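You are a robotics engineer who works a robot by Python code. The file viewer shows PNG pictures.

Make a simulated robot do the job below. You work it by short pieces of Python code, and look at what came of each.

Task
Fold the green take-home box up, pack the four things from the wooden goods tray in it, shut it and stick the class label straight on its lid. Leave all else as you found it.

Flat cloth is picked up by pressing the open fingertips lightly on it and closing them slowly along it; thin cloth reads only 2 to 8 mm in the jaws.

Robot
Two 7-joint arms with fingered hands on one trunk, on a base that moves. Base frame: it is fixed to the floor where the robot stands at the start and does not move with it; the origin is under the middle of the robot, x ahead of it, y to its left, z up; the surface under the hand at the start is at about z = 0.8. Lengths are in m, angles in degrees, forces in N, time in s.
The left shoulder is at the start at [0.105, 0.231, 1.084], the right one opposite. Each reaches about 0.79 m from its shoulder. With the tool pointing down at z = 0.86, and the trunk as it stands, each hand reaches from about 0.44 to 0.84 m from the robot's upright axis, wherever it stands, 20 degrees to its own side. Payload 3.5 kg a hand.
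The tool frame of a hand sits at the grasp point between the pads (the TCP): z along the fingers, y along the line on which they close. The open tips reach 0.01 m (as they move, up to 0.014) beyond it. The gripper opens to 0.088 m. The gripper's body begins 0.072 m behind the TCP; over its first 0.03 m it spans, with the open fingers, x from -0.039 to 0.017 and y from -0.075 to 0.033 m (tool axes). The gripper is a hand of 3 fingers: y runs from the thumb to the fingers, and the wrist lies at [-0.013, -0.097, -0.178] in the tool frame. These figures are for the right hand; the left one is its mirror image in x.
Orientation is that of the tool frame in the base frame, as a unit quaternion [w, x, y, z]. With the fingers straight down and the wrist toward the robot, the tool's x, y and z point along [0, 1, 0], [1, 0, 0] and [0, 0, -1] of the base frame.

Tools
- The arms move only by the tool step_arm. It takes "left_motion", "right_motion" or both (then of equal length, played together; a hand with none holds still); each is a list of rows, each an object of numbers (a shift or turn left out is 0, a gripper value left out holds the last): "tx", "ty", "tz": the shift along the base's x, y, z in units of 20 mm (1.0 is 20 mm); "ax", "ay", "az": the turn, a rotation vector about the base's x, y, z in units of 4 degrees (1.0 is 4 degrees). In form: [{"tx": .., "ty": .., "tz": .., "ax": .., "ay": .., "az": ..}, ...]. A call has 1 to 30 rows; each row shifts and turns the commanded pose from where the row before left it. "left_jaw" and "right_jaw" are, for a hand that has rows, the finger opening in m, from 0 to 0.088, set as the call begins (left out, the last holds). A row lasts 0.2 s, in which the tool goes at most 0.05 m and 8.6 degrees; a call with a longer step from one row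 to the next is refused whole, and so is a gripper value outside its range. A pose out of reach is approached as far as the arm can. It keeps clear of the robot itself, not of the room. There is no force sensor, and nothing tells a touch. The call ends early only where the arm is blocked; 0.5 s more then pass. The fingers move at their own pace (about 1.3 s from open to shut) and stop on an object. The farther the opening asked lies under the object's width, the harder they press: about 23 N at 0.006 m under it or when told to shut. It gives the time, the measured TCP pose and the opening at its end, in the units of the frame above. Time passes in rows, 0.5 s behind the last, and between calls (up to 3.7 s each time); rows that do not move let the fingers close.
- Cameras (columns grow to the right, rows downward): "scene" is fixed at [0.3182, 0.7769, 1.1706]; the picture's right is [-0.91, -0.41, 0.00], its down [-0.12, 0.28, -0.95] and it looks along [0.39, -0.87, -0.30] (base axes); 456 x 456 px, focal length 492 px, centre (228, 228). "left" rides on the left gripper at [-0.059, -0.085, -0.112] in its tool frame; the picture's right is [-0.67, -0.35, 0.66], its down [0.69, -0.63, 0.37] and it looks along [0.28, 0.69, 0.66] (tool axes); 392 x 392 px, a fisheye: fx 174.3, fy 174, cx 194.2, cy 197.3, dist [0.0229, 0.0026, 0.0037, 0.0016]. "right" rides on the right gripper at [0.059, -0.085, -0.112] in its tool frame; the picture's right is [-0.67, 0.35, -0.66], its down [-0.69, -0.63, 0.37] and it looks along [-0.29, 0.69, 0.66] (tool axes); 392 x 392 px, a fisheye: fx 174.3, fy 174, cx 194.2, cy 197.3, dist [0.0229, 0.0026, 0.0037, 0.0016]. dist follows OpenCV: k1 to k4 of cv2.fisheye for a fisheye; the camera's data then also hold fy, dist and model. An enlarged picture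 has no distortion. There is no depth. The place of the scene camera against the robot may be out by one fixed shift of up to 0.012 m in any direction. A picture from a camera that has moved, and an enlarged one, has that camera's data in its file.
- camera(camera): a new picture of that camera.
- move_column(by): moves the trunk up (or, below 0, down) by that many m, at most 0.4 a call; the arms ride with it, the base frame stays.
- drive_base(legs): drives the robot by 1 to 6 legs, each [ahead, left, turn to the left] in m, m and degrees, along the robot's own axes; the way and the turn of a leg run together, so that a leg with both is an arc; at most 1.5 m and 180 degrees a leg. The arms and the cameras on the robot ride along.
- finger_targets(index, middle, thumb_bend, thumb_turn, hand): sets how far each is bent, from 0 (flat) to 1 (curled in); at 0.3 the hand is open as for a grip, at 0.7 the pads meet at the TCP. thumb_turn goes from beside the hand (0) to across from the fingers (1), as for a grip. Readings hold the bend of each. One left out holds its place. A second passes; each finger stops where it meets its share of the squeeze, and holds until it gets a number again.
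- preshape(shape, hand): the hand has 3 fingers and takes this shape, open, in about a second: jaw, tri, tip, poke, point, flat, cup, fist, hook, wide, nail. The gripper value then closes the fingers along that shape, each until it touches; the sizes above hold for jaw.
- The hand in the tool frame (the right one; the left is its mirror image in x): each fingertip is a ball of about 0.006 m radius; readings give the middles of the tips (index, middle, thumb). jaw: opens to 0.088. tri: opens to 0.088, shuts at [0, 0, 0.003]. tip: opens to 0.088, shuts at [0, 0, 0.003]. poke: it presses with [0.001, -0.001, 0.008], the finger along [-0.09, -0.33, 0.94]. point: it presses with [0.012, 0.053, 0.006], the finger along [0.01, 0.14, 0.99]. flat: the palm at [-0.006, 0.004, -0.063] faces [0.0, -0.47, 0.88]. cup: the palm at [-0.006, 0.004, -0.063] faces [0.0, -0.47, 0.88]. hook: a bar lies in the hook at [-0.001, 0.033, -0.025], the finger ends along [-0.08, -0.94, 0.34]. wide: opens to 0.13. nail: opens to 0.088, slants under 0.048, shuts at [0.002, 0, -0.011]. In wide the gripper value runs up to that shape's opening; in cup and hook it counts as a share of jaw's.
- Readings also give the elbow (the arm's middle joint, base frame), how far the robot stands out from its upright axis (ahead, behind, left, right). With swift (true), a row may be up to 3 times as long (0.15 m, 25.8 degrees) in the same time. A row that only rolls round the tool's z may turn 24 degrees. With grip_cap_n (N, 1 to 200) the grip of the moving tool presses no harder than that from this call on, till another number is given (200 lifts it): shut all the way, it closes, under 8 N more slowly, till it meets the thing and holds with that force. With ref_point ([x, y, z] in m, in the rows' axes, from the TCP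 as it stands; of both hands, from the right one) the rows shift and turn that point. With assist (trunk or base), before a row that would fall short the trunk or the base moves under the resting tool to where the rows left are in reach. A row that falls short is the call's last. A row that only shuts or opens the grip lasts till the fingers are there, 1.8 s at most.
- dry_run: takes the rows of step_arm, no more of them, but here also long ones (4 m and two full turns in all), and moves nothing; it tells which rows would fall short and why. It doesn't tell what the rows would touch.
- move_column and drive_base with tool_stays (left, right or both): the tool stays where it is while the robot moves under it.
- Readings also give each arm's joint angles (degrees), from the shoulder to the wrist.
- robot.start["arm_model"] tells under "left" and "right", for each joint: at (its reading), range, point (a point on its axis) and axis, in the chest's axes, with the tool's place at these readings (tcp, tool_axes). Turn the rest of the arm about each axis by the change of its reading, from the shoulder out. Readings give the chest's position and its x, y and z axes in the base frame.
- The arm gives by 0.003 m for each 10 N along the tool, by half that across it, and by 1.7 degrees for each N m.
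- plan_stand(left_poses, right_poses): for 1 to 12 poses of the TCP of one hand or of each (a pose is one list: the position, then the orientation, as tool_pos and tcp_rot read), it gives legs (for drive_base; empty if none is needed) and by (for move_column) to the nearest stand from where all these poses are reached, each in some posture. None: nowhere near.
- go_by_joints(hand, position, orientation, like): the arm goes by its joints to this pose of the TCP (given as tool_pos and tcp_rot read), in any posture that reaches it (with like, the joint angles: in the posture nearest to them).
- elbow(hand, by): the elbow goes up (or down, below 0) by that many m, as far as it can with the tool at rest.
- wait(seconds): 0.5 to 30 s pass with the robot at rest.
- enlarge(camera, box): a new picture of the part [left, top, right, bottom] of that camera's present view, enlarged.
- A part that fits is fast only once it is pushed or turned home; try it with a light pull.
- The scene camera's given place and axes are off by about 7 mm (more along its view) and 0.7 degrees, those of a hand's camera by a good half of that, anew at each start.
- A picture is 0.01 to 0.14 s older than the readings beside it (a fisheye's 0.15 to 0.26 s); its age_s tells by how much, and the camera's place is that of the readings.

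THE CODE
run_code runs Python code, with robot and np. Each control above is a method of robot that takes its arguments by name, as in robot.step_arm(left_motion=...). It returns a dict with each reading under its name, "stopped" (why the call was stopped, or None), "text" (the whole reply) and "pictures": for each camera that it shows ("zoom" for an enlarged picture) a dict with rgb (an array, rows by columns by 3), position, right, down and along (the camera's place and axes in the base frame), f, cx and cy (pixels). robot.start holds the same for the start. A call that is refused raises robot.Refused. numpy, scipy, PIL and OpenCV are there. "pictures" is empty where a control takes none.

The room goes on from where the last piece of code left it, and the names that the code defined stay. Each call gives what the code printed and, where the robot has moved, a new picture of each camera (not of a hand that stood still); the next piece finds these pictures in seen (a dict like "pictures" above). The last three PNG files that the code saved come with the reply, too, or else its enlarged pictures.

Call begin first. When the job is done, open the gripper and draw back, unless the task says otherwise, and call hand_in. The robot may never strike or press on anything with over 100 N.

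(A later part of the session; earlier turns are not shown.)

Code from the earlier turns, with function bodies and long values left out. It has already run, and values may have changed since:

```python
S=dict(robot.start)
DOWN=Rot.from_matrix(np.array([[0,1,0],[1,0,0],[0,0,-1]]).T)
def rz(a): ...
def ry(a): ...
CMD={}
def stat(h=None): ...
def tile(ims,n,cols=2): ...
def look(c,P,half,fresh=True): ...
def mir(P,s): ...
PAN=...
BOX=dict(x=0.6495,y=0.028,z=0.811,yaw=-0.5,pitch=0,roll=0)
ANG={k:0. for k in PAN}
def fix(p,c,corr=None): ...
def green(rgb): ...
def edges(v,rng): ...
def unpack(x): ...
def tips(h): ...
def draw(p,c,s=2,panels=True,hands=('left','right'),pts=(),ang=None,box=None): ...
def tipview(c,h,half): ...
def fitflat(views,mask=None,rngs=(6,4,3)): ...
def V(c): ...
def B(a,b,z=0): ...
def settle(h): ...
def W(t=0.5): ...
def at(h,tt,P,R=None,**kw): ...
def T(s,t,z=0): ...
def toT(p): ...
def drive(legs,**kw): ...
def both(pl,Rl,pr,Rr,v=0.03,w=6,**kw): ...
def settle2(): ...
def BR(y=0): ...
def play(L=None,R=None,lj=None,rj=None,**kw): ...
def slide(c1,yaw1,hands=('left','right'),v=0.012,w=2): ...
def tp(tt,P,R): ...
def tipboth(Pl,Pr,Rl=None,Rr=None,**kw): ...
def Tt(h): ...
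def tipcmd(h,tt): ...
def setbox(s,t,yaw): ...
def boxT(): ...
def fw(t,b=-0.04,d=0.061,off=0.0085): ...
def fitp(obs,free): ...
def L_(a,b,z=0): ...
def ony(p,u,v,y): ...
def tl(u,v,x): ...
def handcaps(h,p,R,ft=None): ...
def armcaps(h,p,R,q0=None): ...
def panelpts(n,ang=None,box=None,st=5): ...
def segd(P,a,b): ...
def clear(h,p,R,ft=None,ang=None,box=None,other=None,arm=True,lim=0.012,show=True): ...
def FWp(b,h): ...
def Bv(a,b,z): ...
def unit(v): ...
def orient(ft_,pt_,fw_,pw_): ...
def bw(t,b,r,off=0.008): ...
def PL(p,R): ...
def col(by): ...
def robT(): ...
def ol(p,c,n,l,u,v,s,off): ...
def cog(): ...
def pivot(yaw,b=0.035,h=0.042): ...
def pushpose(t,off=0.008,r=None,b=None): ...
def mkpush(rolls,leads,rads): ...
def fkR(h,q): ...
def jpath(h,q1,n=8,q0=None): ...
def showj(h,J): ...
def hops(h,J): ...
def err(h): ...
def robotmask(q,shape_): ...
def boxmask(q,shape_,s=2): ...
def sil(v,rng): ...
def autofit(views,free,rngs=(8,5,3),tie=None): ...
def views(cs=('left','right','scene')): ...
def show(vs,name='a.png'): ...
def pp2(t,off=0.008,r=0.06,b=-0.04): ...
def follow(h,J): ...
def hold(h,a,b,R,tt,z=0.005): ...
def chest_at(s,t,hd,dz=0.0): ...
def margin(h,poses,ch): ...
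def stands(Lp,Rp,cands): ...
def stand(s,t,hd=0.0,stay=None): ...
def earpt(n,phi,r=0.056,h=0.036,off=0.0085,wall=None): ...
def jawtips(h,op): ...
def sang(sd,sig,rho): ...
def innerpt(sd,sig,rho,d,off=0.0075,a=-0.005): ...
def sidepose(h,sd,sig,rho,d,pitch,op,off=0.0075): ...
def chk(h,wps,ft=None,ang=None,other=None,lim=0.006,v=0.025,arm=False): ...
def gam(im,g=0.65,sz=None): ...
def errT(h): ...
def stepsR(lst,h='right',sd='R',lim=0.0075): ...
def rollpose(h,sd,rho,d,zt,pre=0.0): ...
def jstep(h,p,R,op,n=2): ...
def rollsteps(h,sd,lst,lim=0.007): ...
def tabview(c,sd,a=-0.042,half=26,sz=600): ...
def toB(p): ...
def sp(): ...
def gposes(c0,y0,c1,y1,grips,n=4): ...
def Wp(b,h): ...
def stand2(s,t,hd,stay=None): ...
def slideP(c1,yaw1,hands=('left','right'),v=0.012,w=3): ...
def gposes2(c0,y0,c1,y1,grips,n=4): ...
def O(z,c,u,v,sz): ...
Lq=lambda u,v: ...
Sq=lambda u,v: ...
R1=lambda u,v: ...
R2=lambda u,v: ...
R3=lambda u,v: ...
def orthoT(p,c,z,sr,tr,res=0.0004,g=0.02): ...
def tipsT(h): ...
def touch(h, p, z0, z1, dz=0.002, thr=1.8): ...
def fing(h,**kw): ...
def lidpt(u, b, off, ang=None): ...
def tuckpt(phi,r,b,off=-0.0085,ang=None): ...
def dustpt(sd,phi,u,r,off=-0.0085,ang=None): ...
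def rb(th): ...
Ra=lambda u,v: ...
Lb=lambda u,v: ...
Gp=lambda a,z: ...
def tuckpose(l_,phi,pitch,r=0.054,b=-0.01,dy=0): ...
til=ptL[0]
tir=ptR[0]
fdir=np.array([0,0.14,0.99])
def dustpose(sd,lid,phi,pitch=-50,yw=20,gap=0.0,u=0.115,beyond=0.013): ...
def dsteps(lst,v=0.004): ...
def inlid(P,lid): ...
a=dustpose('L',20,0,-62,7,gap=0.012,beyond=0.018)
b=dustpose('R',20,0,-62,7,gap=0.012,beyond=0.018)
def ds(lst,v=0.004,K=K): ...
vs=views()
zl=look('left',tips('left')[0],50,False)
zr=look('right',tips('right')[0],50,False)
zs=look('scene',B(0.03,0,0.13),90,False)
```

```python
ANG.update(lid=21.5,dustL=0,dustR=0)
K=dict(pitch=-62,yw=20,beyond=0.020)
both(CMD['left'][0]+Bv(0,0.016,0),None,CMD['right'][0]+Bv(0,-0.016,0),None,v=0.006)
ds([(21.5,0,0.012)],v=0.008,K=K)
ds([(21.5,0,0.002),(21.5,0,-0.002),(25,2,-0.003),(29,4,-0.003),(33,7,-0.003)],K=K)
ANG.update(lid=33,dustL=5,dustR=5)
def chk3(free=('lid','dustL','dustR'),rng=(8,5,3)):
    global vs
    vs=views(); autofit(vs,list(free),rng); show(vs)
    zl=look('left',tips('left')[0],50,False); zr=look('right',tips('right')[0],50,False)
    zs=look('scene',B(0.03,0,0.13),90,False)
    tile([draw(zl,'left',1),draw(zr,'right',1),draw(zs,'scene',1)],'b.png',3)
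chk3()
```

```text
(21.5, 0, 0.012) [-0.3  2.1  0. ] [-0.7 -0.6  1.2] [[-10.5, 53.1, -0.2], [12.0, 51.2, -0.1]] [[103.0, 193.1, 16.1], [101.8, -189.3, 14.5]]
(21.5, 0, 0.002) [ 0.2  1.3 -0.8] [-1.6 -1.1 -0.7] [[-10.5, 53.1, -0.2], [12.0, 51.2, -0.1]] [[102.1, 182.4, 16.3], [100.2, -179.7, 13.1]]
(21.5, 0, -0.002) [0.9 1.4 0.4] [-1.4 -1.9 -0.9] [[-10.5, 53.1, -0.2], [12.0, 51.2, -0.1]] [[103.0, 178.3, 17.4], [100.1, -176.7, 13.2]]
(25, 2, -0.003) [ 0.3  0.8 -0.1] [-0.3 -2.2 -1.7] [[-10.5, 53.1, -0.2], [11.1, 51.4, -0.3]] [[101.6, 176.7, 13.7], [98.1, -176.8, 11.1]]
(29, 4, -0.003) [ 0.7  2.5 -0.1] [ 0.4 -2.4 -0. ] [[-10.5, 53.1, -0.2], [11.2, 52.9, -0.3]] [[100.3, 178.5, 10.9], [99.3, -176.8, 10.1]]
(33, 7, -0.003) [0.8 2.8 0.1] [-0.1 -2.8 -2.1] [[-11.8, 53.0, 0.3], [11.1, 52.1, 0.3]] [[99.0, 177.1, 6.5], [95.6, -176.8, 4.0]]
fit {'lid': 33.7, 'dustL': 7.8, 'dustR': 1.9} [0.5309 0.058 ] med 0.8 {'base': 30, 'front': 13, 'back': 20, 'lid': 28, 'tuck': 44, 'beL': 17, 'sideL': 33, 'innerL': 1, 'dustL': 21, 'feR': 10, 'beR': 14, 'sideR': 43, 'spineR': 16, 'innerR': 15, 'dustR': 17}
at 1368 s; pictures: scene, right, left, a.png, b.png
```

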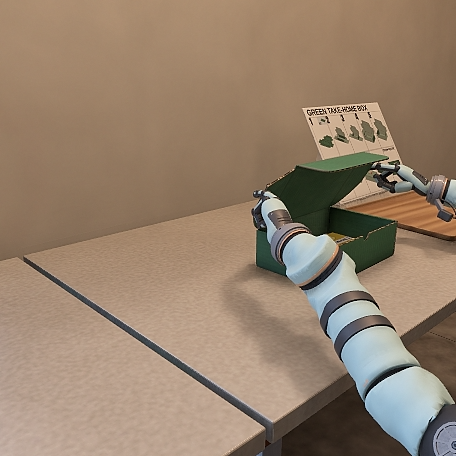

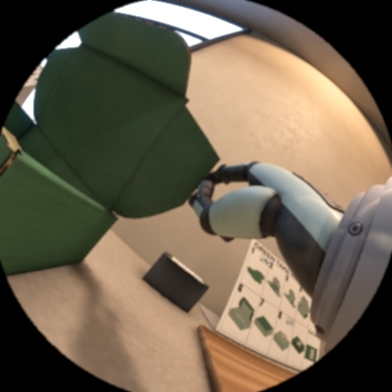

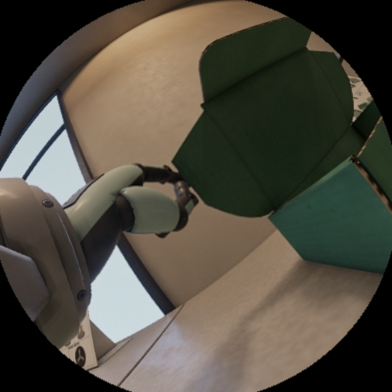

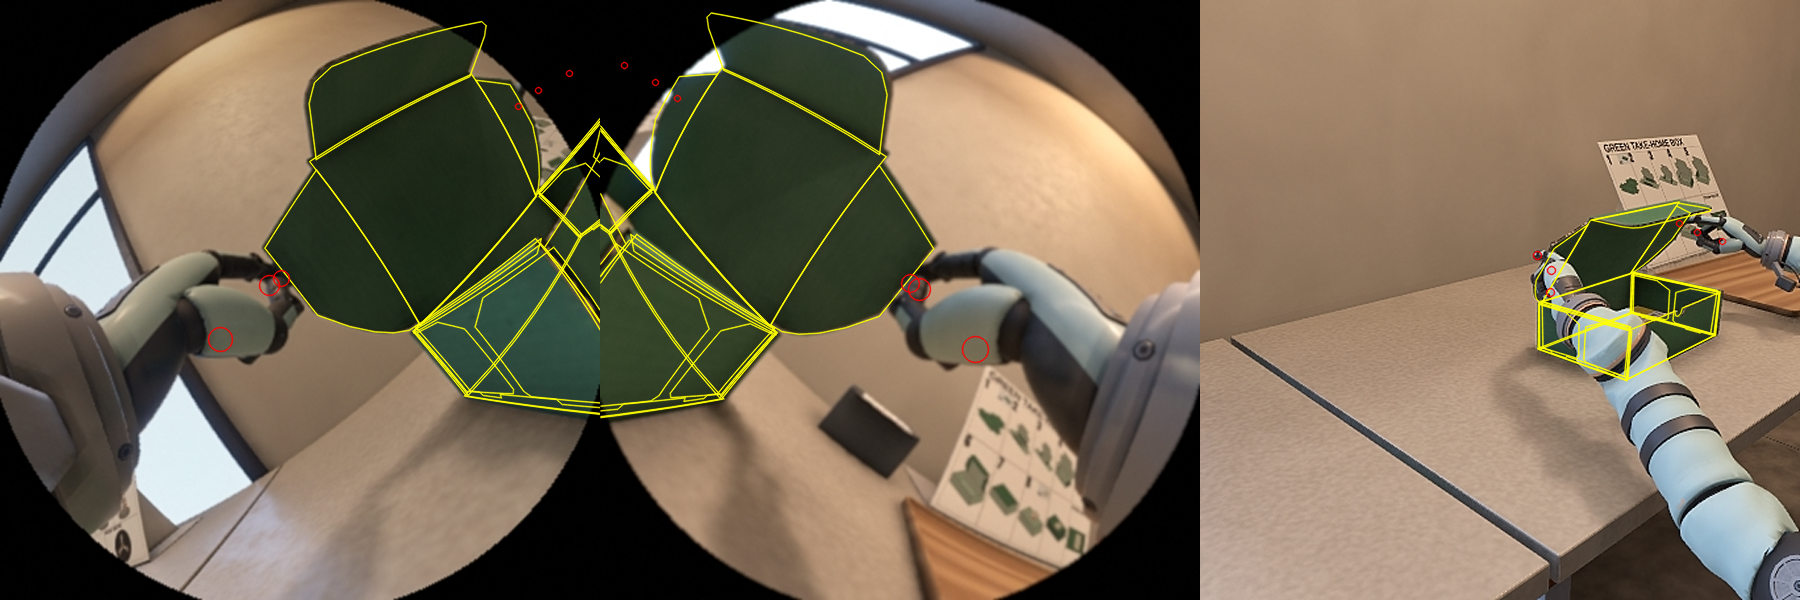

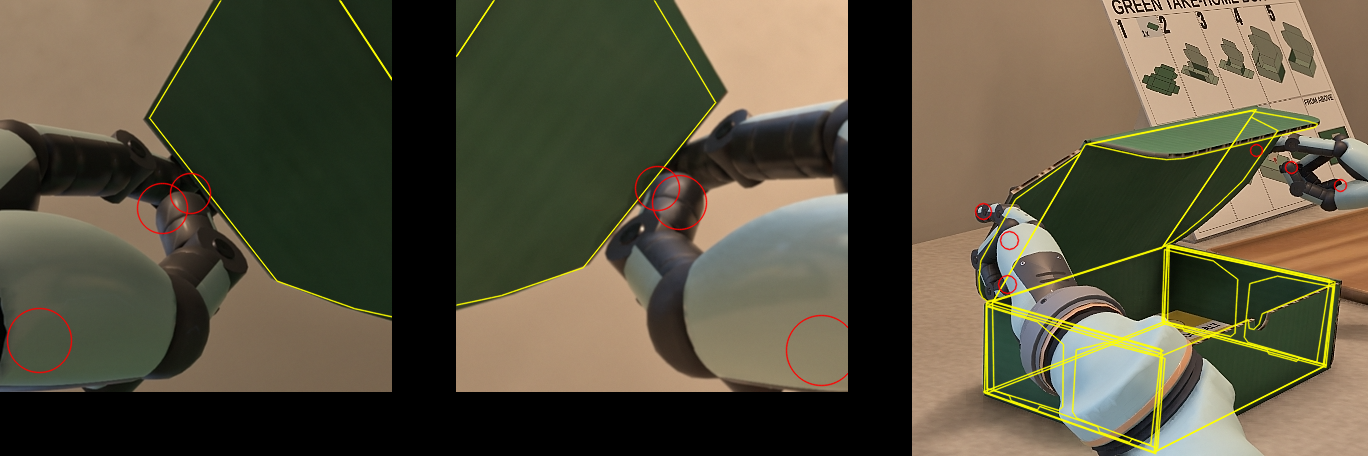

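```python
ds([(31,14,-0.003,dict(yw=18)),(28,22,-0.003,dict(yw=16)),(26,28,-0.003,dict(yw=15))],K=K,v=0.002)
ANG.update(lid=28,dustL=24,dustR=24)
chk3()
```

```text
(31, 14, -0.003) [-1.2  1.7 -1. ] [ 0.3 -2.4 -0.9] [[-12.0, 51.3, -0.1], [11.6, 53.9, 0.5]] [[98.8, 175.0, -4.2], [97.8, -174.7, -0.3]]
(28, 22, -0.003) [ 0.3  2.4 -0.3] [ 0.1 -5.1 -1.8] [[-9.5, 52.2, -0.5], [11.3, 51.7, -0.1]] [[100.1, 175.7, -8.8], [97.2, -175.7, -10.2]]
(26, 28, -0.003) [ 1.6  3.  -0.4] [-0.1 -4.1 -0. ] [[-11.1, 52.4, 0.2], [10.6, 50.5, -0.2]] [[99.8, 171.8, -12.8], [98.6, -172.8, -15.8]]
fit {'lid': 29.1, 'dustL': 28.0, 'dustR': 19.7} [0.5309 0.058 ] med 0.98 {'base': 33, 'front': 8, 'back': 22, 'lid': 26, 'tuck': 31, 'beL': 21, 'sideL': 40, 'innerL': 3, 'dustL': 23, 'feR': 10, 'beR': 12, 'sideR': 26, 'spineR': 13, 'innerR': 14, 'dustR': 8}
at 1371 s; pictures: scene, right, left, a.png, b.png
```

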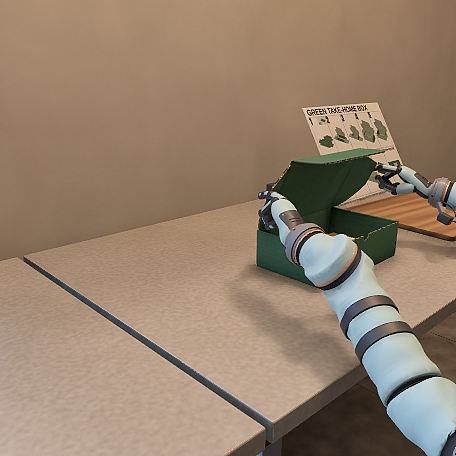

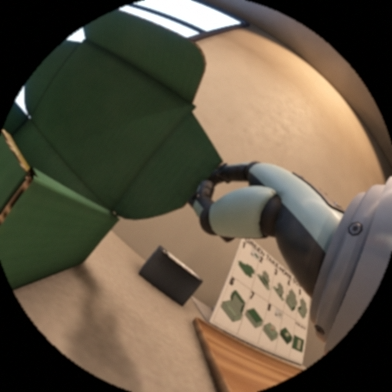

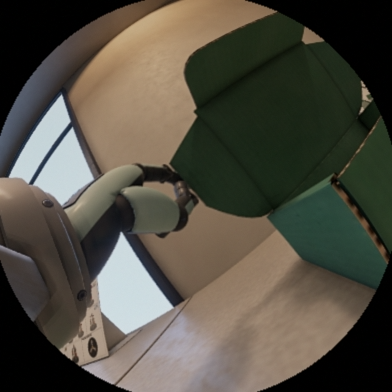

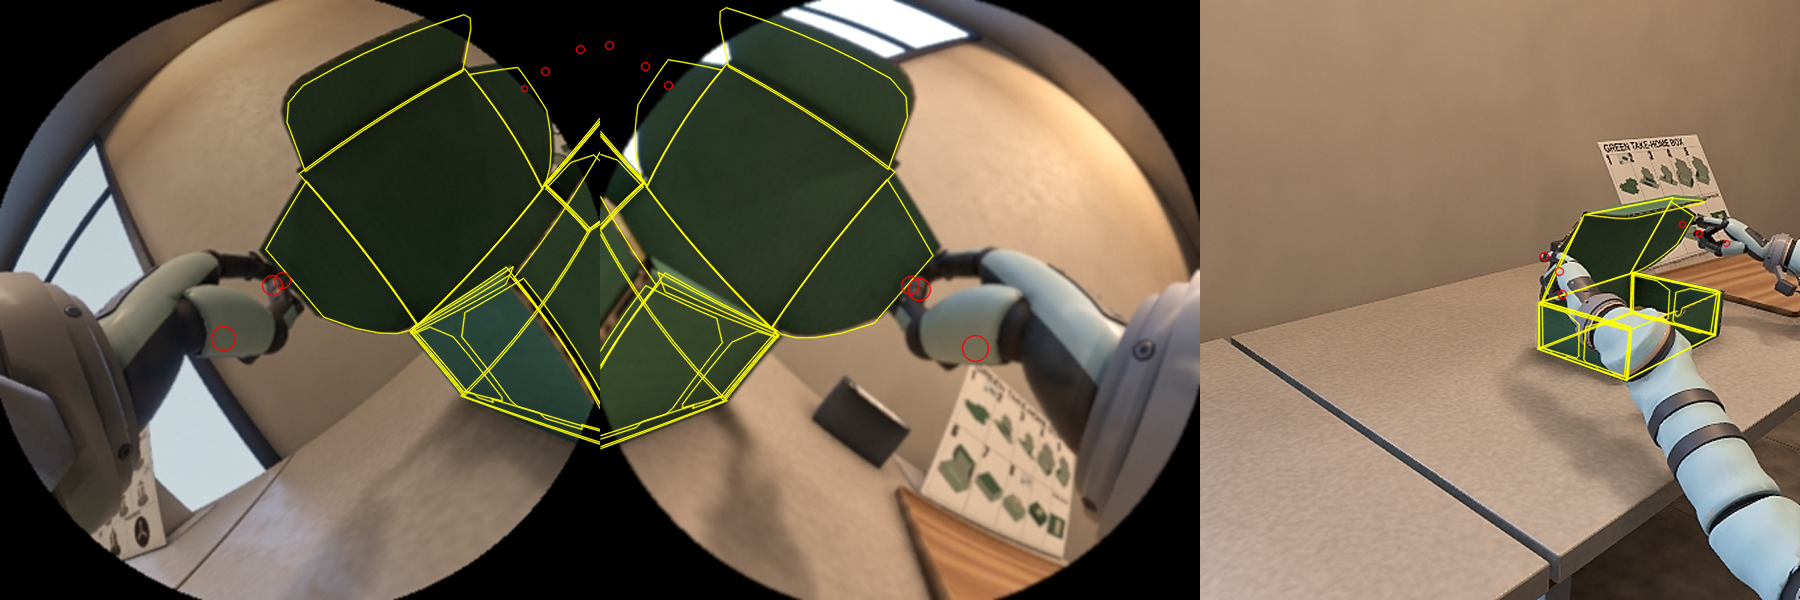

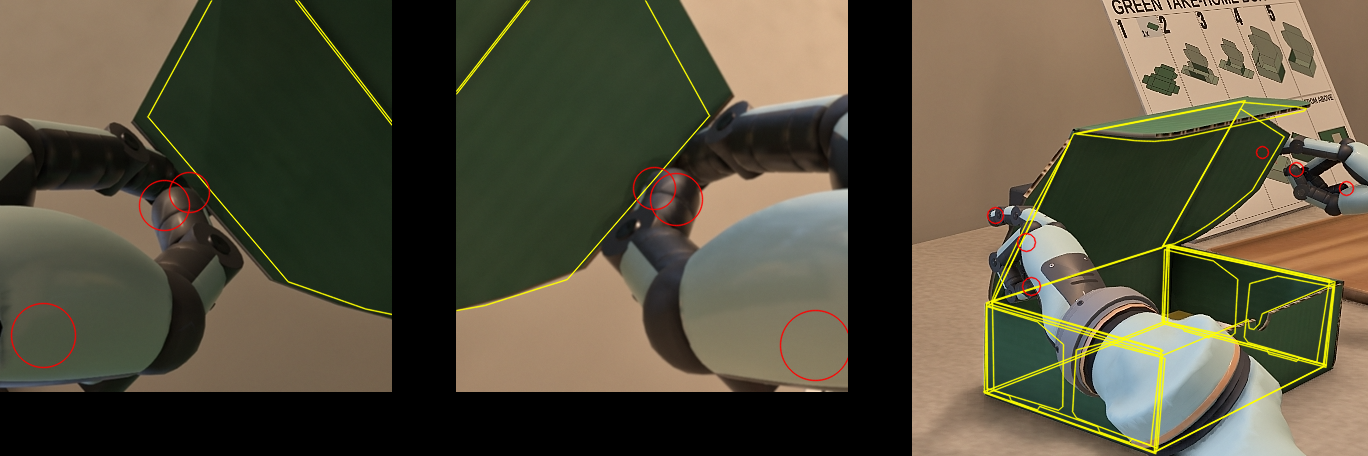

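```python
K=dict(pitch=-62,yw=15,beyond=0.020)
ds([(23,36,-0.003),(20,45,-0.003),(17,54,-0.003),(15,62,-0.003)],K=K,v=0.003)
ANG.update(lid=17,dustL=60,dustR=60)
chk3()
```

```text
(23, 36, -0.003) [-0.9  3.  -0.4] [ 0.  -2.6 -1.1] [[-13.2, 53.7, -0.5], [13.0, 53.9, -0.3]] [[103.5, 164.9, -21.9], [100.8, -163.6, -20.6]]
(20, 45, -0.003) [ 0.1  1.5 -0.6] [-0.7 -1.8 -0.8] [[-11.6, 52.8, 0.2], [11.0, 52.5, 0.1]] [[102.6, 158.3, -27.5], [100.8, -157.9, -28.2]]
(17, 54, -0.003) [-0.7  2.4 -0.4] [-1.3 -2.7  0.6] [[-11.9, 52.7, 0.2], [11.8, 52.0, 0.3]] [[103.8, 151.1, -33.9], [102.8, -150.4, -34.3]]
(15, 62, -0.003) [ 1.1  3.1 -1.3] [-1.  -2.2 -1. ] [[-12.1, 53.0, 0.3], [11.8, 52.0, 0.3]] [[103.3, 143.9, -36.3], [101.8, -142.4, -38.5]]
fit {'lid': 16.6, 'dustL': 63.8, 'dustR': 63.5} [0.5309 0.058 ] med 0.88 {'base': 42, 'front': 2, 'back': 18, 'lid': 42, 'tuck': 53, 'feL': 7, 'beL': 25, 'sideL': 46, 'innerL': 5, 'dustL': 25, 'feR': 3, 'beR': 9, 'sideR': 35, 'spineR': 14, 'innerR': 14, 'dustR': 24}
at 1375 s; pictures: scene, right, left, a.png, b.png
```

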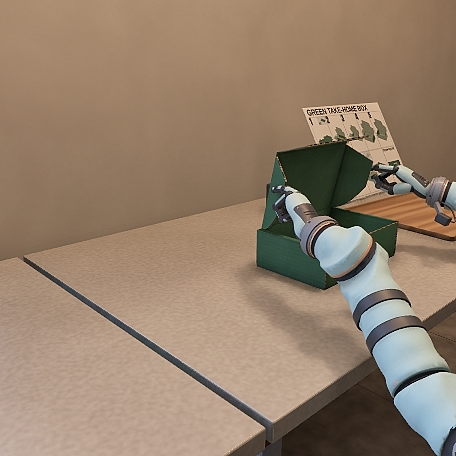

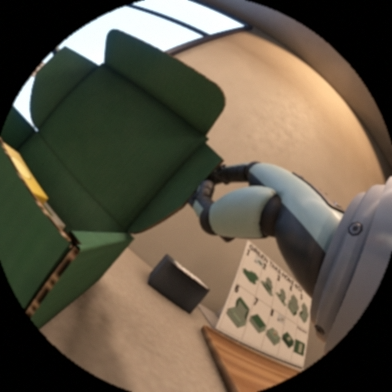

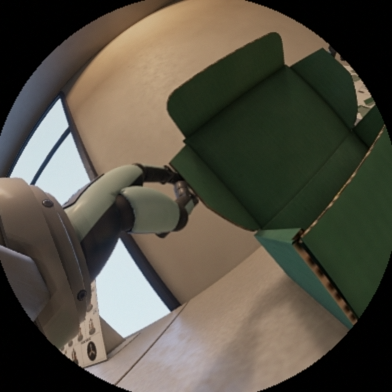

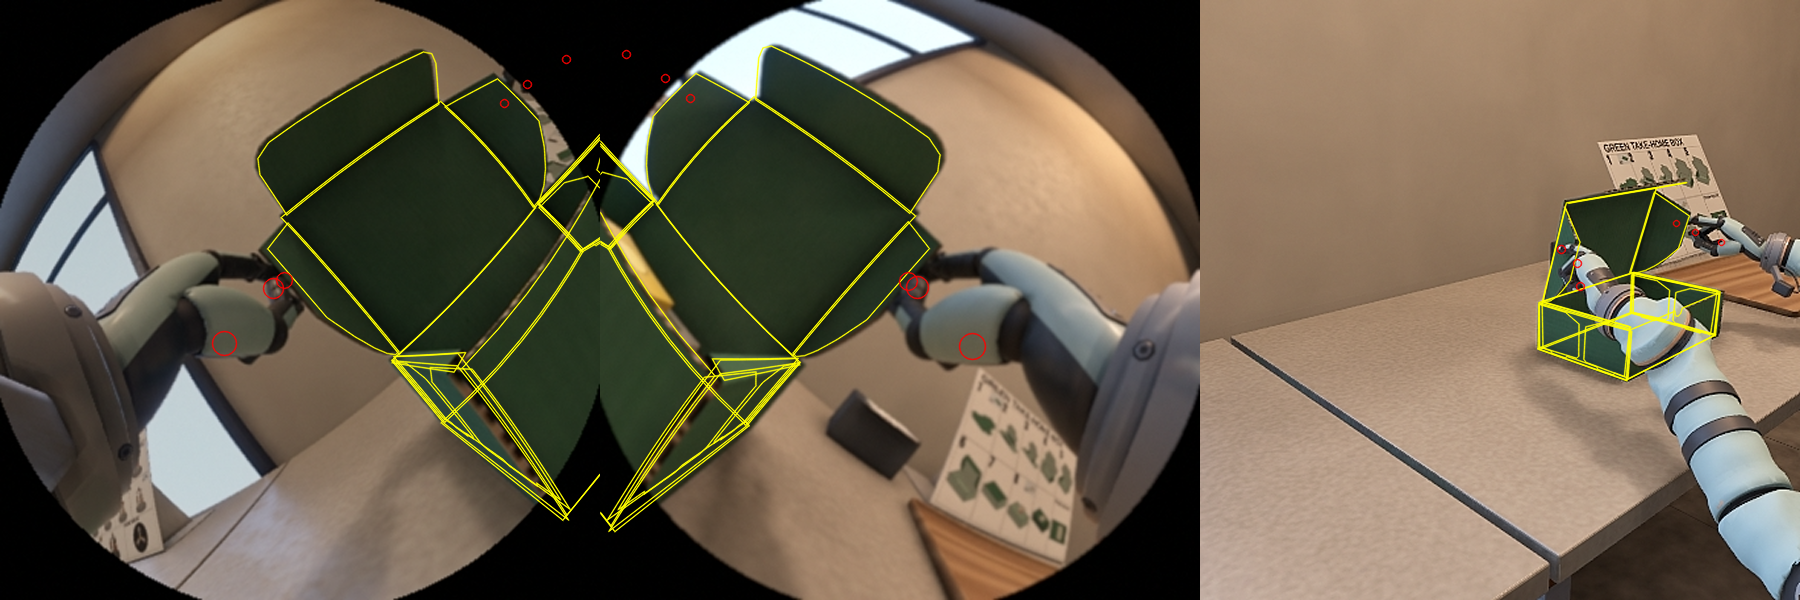

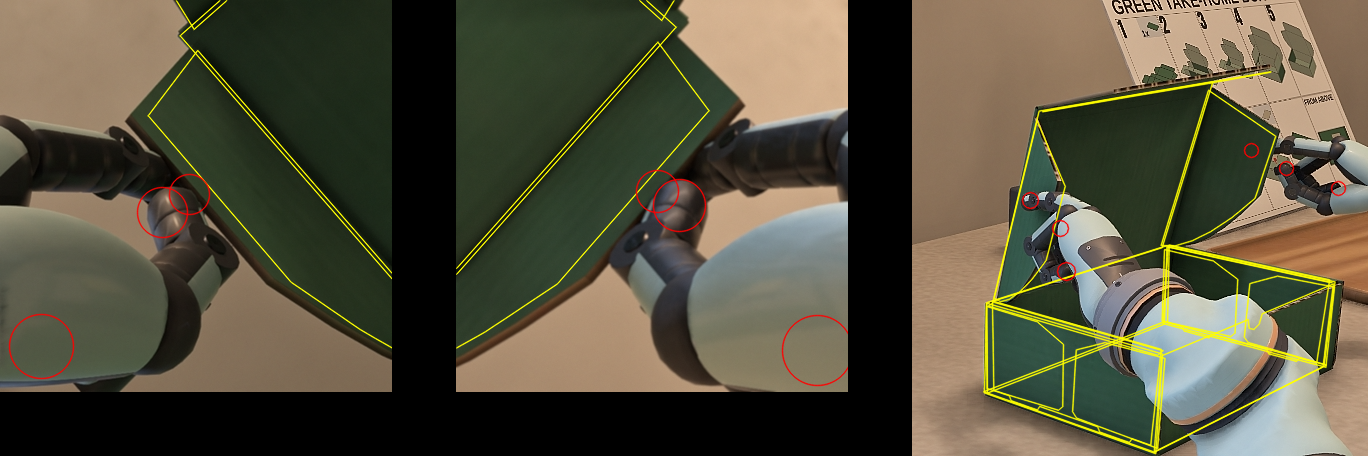

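```python
for lid,phi,pitch,yw in [(13,72,-60,16),(12,83,-58,18),(12,94,-56,20),(25,94,-50,20),(35,94,-45,20),(45,94,-40,20),(52,94,-37,20),(58,94,-35,20),(62,94,-33,20)]:
    print(lid,phi,pitch,yw)
    for sd,h in (('L','left'),('R','right')):
        p,R=dustpose(sd,lid,phi,pitch,yw,beyond=0.020,gap=-0.002)
        clear(h,p,R,ang=dict(ANG,lid=lid,dustL=phi,dustR=phi),lim=0.02)
    P=p+R.apply(tir); print('   tip',np.round(toB(P)*1000,1),inlid(P,lid))
print(PAN['dustL'][3]); print(PAN['tuck'][3]); print(PAN['front'][3])
```

```text
13 72 -60 16
left ik 0.00 [38, 27, -15, 105, 0, -30, 45] [(-3, 'idx2', 'dustL'), (7, 'idx1', 'dustL'), (10, 'th2', 'dustL')]
right ik 0.00 [56, 58, -52, 106, -24, -47, 115] [(-4, 'idx2', 'dustR'), (6, 'idx1', 'dustR'), (9, 'th2', 'dustR')]
   tip [  17.6 -130.6  168. ] [ 103.9 -130.6  -41.7]
12 83 -58 18
left ik 0.00 [39, 30, -17, 106, 5, -33, 46] [(-2, 'idx2', 'dustL'), (10, 'idx1', 'dustL'), (12, 'th2', 'dustL')]
right ik 0.00 [58, 59, -54, 107, -21, -46, 113] [(-4, 'idx2', 'dustR'), (9, 'idx1', 'dustR'), (11, 'th2', 'dustR')]
   tip [  16.6 -122.1  168.4] [ 103.7 -122.1  -44.4]
12 94 -56 20
left ik 0.00 [41, 32, -19, 106, 9, -34, 46] [(-2, 'idx2', 'dustL'), (14, 'idx1', 'dustL'), (15, 'th2', 'dustL')]
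right ik 0.00 [61, 60, -56, 107, -18, -44, 111] [(-3, 'idx2', 'dustR'), (13, 'idx1', 'dustR'), (13, 'th2', 'dustR')]
   tip [  16.1 -113.5  167.7] [ 103.1 -113.5  -45. ]
25 94 -50 20
left ik 0.00 [38, 34, -20, 112, 15, -43, 46] [(-2, 'idx2', 'dustL'), (12, 'idx1', 'dustL'), (18, 'th2', 'dustL')]
right ik 0.00 [61, 63, -58, 113, -8, -48, 108] [(-3, 'idx2', 'dustR'), (11, 'idx1', 'dustR'), (17, 'th2', 'dustR')]
   tip [  -5.8 -113.   144.9] [  98.1 -113.   -49.8]
35 94 -45 20
left ik 0.00 [37, 35, -20, 115, 20, -49, 46] [(-3, 'idx2', 'dustL'), (10, 'idx1', 'dustL'), (18, 'th2', 'dustL')]
right ik 0.00 [61, 65, -60, 116, -1, -50, 105] [(-3, 'idx2', 'dustR'), (9, 'idx1', 'dustR'), (18, 'th2', 'dustR')]
   tip [ -19.2 -112.6  124.4] [  95.4 -112.6  -54.4]
45 94 -40 20
left ik 0.00 [36, 35, -21, 116, 24, -55, 47] [(-3, 'idx2', 'dustL'), (8, 'idx1', 'dustL'), (18, 'th2', 'dustL'), (19, 'idx2', 'innerL'), (19, 'idx2', 'spineL'), (19, 'th2', 'sideL'), (19, 'th2', 'spineL'), (20, 'th2', 'innerL')]
right ik 0.00 [62, 66, -63, 118, 5, -52, 102] [(-3, 'idx2', 'dustR'), (7, 'idx1', 'dustR'), (17, 'idx2', 'innerR'), (17, 'idx2', 'spineR'), (17, 'th2', 'innerR'), (17, 'th2', 'spineR'), (18, 'th2', 'dustR'), (18, 'th2', 'sideR')]
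   tip [ -29.4 -112.1  102.1] [  94.  -112.1  -59.6]
52 94 -37 20
left ik 0.00 [35, 35, -22, 116, 26, -57, 47] [(-3, 'idx2', 'dustL'), (3, 'idx2', 'innerL'), (3, 'idx2', 'spineL'), (6, 'th2', 'innerL'), (6, 'th2', 'sideL'), (6, 'th2', 'spineL'), (7, 'idx1', 'dustL'), (8, 'idx2', 'sideL'), (9, 'th2', 'front')]
right ik 0.00 [63, 66, -64, 118, 8, -53, 101] [(-3, 'idx2', 'dustR'), (1, 'idx2', 'innerR'), (1, 'idx2', 'spineR'), (3, 'th2', 'innerR'), (3, 'th2', 'spineR'), (4, 'th2', 'sideR'), (6, 'idx1', 'dustR'), (6, 'idx2', 'sideR'), (7, 'th2', 'front')]
   tip [ -34.1 -111.6   85.9] [  93.8 -111.6  -63.2]
58 94 -35 20
left ik 0.00 [35, 35, -22, 116, 27, -58, 47] [(-7, 'th2', 'sideL'), (-7, 'th2', 'spineL'), (-4, 'idx2', 'dustL'), (-4, 'idx2', 'innerL'), (-4, 'idx2', 'spineL'), (-4, 'th2', 'innerL'), (-3, 'th2', 'feL'), (-2, 'th2', 'front'), (1, 'idx2', 'feL')]
right ik 0.00 [63, 65, -66, 117, 9, -53, 101] [(-8, 'th2', 'sideR'), (-8, 'th2', 'spineR'), (-6, 'th2', 'innerR'), (-5, 'idx2', 'innerR'), (-5, 'idx2', 'spineR'), (-5, 'th2', 'feR'), (-4, 'th2', 'front'), (-3, 'idx2', 'dustR'), (1, 'idx2', 'feR')]
   tip [ -36.6 -109.6   71.8] [  94.1 -109.6  -66.1]
62 94 -33 20
left ik 0.00 [35, 35, -23, 115, 28, -60, 47] [(-8, 'th2', 'sideL'), (-7, 'idx2', 'innerL'), (-7, 'idx2', 'spineL'), (-7, 'th2', 'feL'), (-5, 'th2', 'innerL'), (-4, 'idx2', 'dustL'), (-4, 'th2', 'front'), (-3, 'th2', 'spineL'), (-1, 'idx2', 'feL')]
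right ik 0.00 [63, 65, -66, 117, 12, -53, 99] [(-8, 'th2', 'feR'), (-8, 'th2', 'sideR'), (-7, 'th2', 'innerR'), (-6, 'idx2', 'innerR'), (-6, 'idx2', 'spineR'), (-6, 'th2', 'front'), (-3, 'idx2', 'dustR'), (-1, 'idx2', 'feR'), (-1, 'th2', 'spineR')]
   tip [ -37.6 -108.3   62.2] [  94.6 -108.3  -68.2]
[(np.float64(153.1206), np.float64(111.7125)), (np.float64(156.3975), np.float64(123.132)), (np.float64(165.831), np.float64(136.041)), (np.float64(178.74), np.float64(148.4535)), (np.float64(196.614), np.float64(161.859)), (np.float64(218.9565), np.float64(174.9666)), (np.float64(275.2596), np.float64(174.768)), (np.float64(297.2049), np.float64(111.7125))]
[(np.float64(304.851), np.float64(-106.5489)), (np.float64(353.508), np.float64(-106.5489)), (np.float64(365.424), np.float64(-101.286)), (np.float64(370.68690000000004), np.float64(-88.377)), (np.float64(370.68690000000004), np.float64(88.377)), (np.float64(365.424), np.float64(101.286)), (np.float64(353.508), np.float64(106.5489)), (np.float64(304.851), np.float64(106.5489))]
[(np.float64(-78.447), np.float64(-119.16)), (np.float64(-149.4465), np.float64(-119.16)), (np.float64(-149.4465), np.float64(-9.93)), (np.float64(-141.999), np.float64(-6.951)), (np.float64(-139.5165), np.float64(0.0)), (np.float64(-141.999), np.float64(6.951)), (np.float64(-149.4465), np.float64(9.93)), (np.float64(-149.4465), np.float64(119.16)), (np.float64(-78.447), np.float64(119.16))]
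at 1375 s; pictures: none, as the robot has not moved
```

```python
def facepose(sd,lid,phi,pitch,yw,u=0.103,r=0.045,gap=0.0):
    sg=1 if sd=='L' else -1; A=dict(ANG,lid=lid); R=rz(BOX['yaw']-sg*yw)*ry(pitch)*DOWN; f=R.apply(fdir)
    c=dustpt(sd,phi,u,r,-(0.0015+0.006+gap),A)
    return tp(til if sd=='L' else tir,c-0.0025*f,R),R
print(til,tir,S['left_fingertips'],S['right_fingertips'])
for lid,phi,pitch,yw in [(12,83,-58,22),(12,96,-56,26),(25,96,-52,30),(35,96,-48,34),(45,96,-45,38),(52,96,-42,40),(58,96,-40,42),(62,96,-38,42)]:
    print(lid,phi,pitch,yw)
    for sd,h in (('L','left'),('R','right')):
        p,R=facepose(sd,lid,phi,pitch,yw,gap=-0.002)
        clear(h,p,R,ang=dict(ANG,lid=lid,dustL=phi,dustR=phi),lim=0.015)
    P=p+R.apply(tir); print('   tip',np.round(toB(P)*1000,1),inlid(P,lid), 'tuck tip',np.round(toB(tuckpt(61,0.066,0,0,dict(ANG,lid=lid)))*1000))
```

```text
[-0.0127  0.0521  0.0006] [ 0.0119  0.0527 -0.0007] [[-0.0121, 0.053, 0.0003], [0.0079, -0.0062, -0.0476], [-0.0139, 0.0265, -0.0229]] [[0.0118, 0.052, 0.0003], [-0.008, -0.006, -0.0483], [0.0147, 0.0266, -0.0219]]
12 83 -58 22
left ik 0.00 [41, 35, -19, 104, 8, -28, 46] [(-3, 'idx2', 'dustL'), (11, 'idx1', 'dustL'), (12, 'th2', 'dustL')]
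right ik 0.00 [58, 60, -54, 105, -26, -38, 115] [(-3, 'idx2', 'dustR'), (10, 'idx1', 'dustR'), (11, 'th2', 'dustR')]
   tip [  17.5 -122.   168.9] [ 104.1 -122.   -43.5] tuck tip [ -9.   0. 246.]
12 96 -56 26
left ik 0.00 [44, 40, -23, 103, 14, -26, 47] [(-2, 'idx2', 'dustL')]
right ik 0.00 [61, 62, -55, 104, -25, -33, 115] [(-3, 'idx2', 'dustR')]
   tip [  16.6 -112.   168.8] [ 104.1 -112.   -44.4] tuck tip [ -9.   0. 246.]
25 96 -52 30
left ik 0.00 [43, 47, -28, 106, 20, -25, 47] [(-3, 'idx2', 'dustL')]
right ik 0.00 [61, 66, -58, 107, -24, -28, 114] [(-3, 'idx2', 'dustR')]
   tip [  -2.7 -112.1  152.6] [ 104.  -112.1  -44. ] tuck tip [-45.  -0. 221.]
35 96 -48 34
left ik 0.00 [46, 54, -34, 107, 25, -22, 48] [(-3, 'idx2', 'dustL')]
right ik 0.00 [62, 69, -60, 107, -24, -22, 113] [(-2, 'idx2', 'dustR')]
   tip [ -14.7 -112.1  137.3] [ 103.8 -112.1  -43.6] tuck tip [-68.   0. 197.]
45 96 -45 38
left ik 0.00 [50, 61, -42, 106, 26, -15, 50] [(-3, 'idx2', 'dustL')]
right ik 0.00 [62, 70, -61, 106, -28, -15, 114] [(-2, 'idx2', 'dustR')]
   tip [ -23.9 -112.2  120.2] [ 103.5 -112.2  -43.3] tuck tip [-88.   0. 169.]
52 96 -42 40
left ik 0.00 [54, 64, -48, 105, 27, -13, 51] [(-3, 'idx2', 'dustL'), (15, 'idx1', 'dustL')]
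right ik 0.00 [64, 71, -64, 106, -28, -12, 113] [(-2, 'idx2', 'dustR'), (14, 'idx1', 'dustR')]
   tip [ -28.4 -112.2  107.4] [ 103.3 -112.2  -43.1] tuck tip [-98.  -0. 148.]
58 96 -40 42
left ik 0.00 [58, 66, -54, 104, 26, -9, 53] [(-2, 'idx2', 'dustL'), (13, 'idx2', 'innerL'), (13, 'idx2', 'spineL'), (14, 'idx1', 'dustL')]
right ik 0.00 [65, 71, -66, 104, -29, -8, 113] [(-2, 'idx2', 'dustR'), (11, 'idx2', 'innerR'), (11, 'idx2', 'spineR'), (14, 'idx1', 'dustR'), (14, 'idx2', 'sideR'), (15, 'th2', 'sideR'), (15, 'th2', 'spineR')]
   tip [ -31.  -112.2   96. ] [ 103.  -112.2  -43. ] tuck tip [-105.    0.  129.]
62 96 -38 42
left ik 0.00 [59, 67, -57, 104, 29, -10, 52] [(-2, 'idx2', 'dustL'), (5, 'idx2', 'innerL'), (5, 'idx2', 'spineL'), (9, 'idx2', 'sideL'), (12, 'th2', 'sideL'), (12, 'th2', 'spineL'), (13, 'idx1', 'dustL'), (13, 'idx2', 'feL')]
right ik 0.00 [68, 72, -70, 104, -27, -8, 112] [(-2, 'idx2', 'dustR'), (3, 'idx2', 'innerR'), (3, 'idx2', 'spineR'), (8, 'idx2', 'sideR'), (9, 'th2', 'sideR'), (9, 'th2', 'spineR'), (11, 'idx2', 'feR'), (13, 'idx1', 'dustR'), (13, 'th2', 'innerR')]
   tip [ -32.1 -112.2   88.3] [ 102.9 -112.2  -42.9] tuck tip [-108.    0.  116.]
at 1375 s; pictures: none, as the robot has not moved
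```

```python
def fs(lst,v=0.003,**kw):
    for lid,phi,pitch,yw in lst:
        a=facepose('L',lid,phi,pitch,yw,**kw); b=facepose('R',lid,phi,pitch,yw,**kw)
        both(a[0],a[1],b[0],b[1],v=v,w=2)
        print(lid,phi,errT('left'),errT('right'),[inlid(tips(h)[0],lid).tolist() for h in ('left','right')])
ds([(13,72,-0.003,dict(pitch=-60,yw=17))],K=K,v=0.003)
fs([(12,83,-58,21),(12,90,-57,23),(13,96,-56,25)],gap=-0.002)
ANG.update(lid=14,dustL=95,dustR=95)
chk3()
```

```text
(13, 72, -0.003) [-0.7  1.4 -1. ] [-0.3 -1.9  0.9] [[-12.1, 53.0, 0.3], [11.2, 51.4, -0.8]] [[103.9, 131.5, -42.1], [103.9, -132.4, -42.6]]
12 83 [ 1.   2.7 -0.1] [-1.3 -2.7 -1. ] [[103.7, 127.1, -42.2], [102.7, -126.3, -44.5]]
12 90 [ 0.9  1.1 -0.5] [ 0.2 -2.6  0.8] [[103.2, 120.1, -43.1], [103.7, -119.7, -43.9]]
13 96 [ 1.   2.1 -0.8] [-0.6 -1.9  0.4] [[103.0, 116.2, -43.2], [104.4, -114.5, -43.7]]
fit {'lid': 16.0, 'dustL': 96.0, 'dustR': 97.1} [0.5309 0.058 ] med 0.89 {'base': 42, 'front': 3, 'back': 22, 'lid': 58, 'tuck': 50, 'feL': 5, 'beL': 25, 'sideL': 52, 'spineL': 7, 'innerL': 10, 'dustL': 18, 'feR': 2, 'beR': 12, 'sideR': 32, 'spineR': 10, 'innerR': 10, 'dustR': 27}
at 1379 s; pictures: scene, right, left, a.png, b.png
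```

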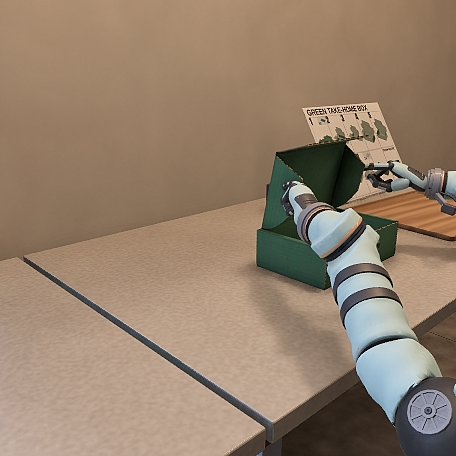

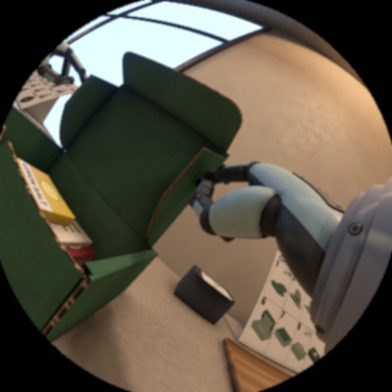

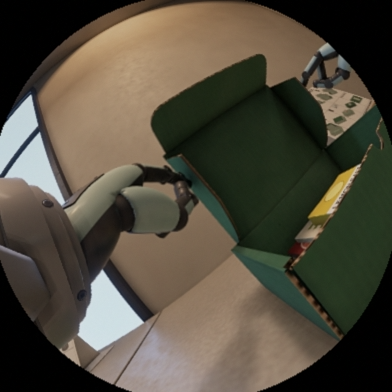

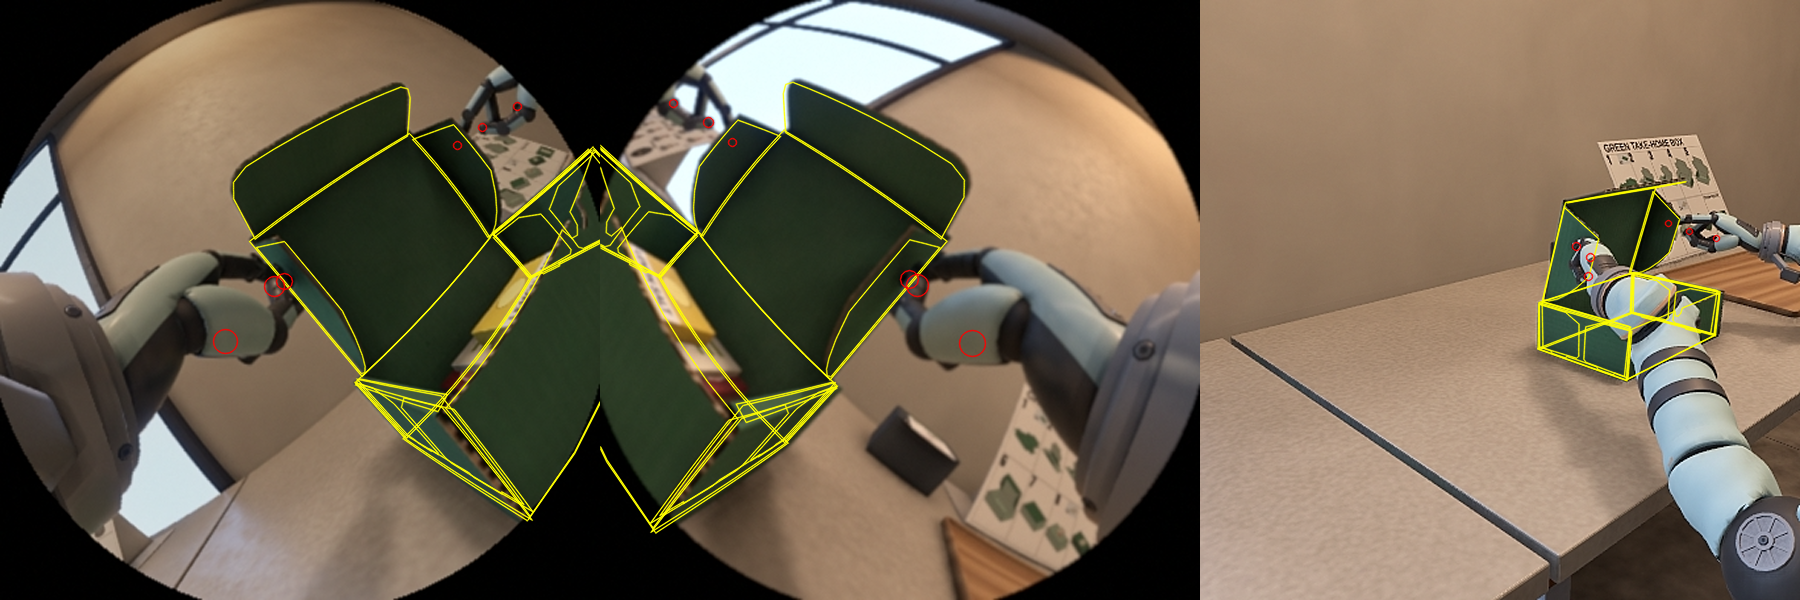

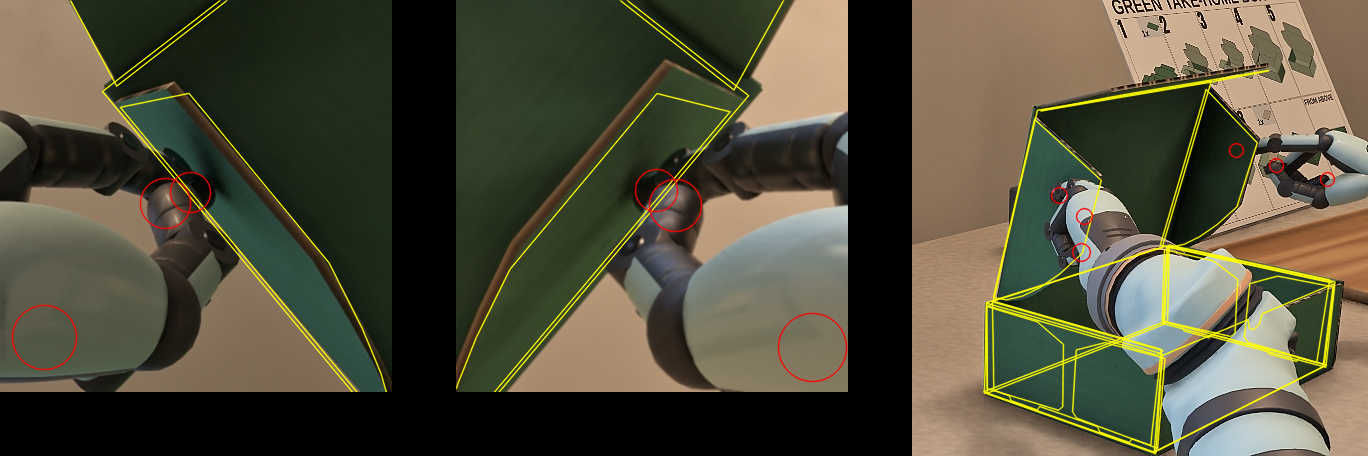

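```python
fs([(18,96,-55,26),(23,96,-53,27),(28,96,-51,28),(33,96,-49,30),(38,96,-47,31)],gap=-0.002,v=0.004)
ANG.update(lid=41)
chk3(rng=(5,3))
zl=look('left',B(0.05,0.113,0.074),50,False); zr=look('right',B(0.05,-0.113,0.074),50,False)
tile([gam(zl['rgb']) if 0 else zl['rgb'],zr['rgb']],'c.png',2)
```

```text
18 96 [0.6 1.2 0.5] [-1.  -1.3  0.5] [[105.1, 114.5, -42.2], [106.2, -113.5, -43.8]]
23 96 [-0.  3. -1.] [-1.1 -1.7 -1.3] [[104.3, 115.8, -43.0], [102.4, -113.6, -45.6]]
28 96 [0.6 1.6 0. ] [-0.8 -2.5 -0.1] [[105.5, 115.6, -41.8], [101.8, -114.6, -45.4]]
33 96 [ 0.1 -0.1  1.6] [-0.8 -2.2  0.9] [[105.2, 113.0, -43.5], [105.5, -113.8, -44.1]]
38 96 [-0.5  1.9  0.1] [-0.2 -0.2  0.1] [[105.2, 114.2, -43.4], [103.3, -112.0, -43.2]]
fit {'lid': 38.4, 'dustL': 100.0, 'dustR': 95.2} [0.5309 0.058 ] med 1.11 {'base': 83, 'front': 63, 'back': 29, 'lid': 22, 'tuck': 10, 'feL': 8, 'beL': 25, 'sideL': 54, 'spineL': 6, 'innerL': 14, 'dustL': 8, 'feR': 5, 'beR': 13, 'sideR': 13, 'spineR': 7, 'innerR': 9, 'dustR': 5}
at 1385 s; pictures: scene, right, left, a.png, b.png, c.png
```

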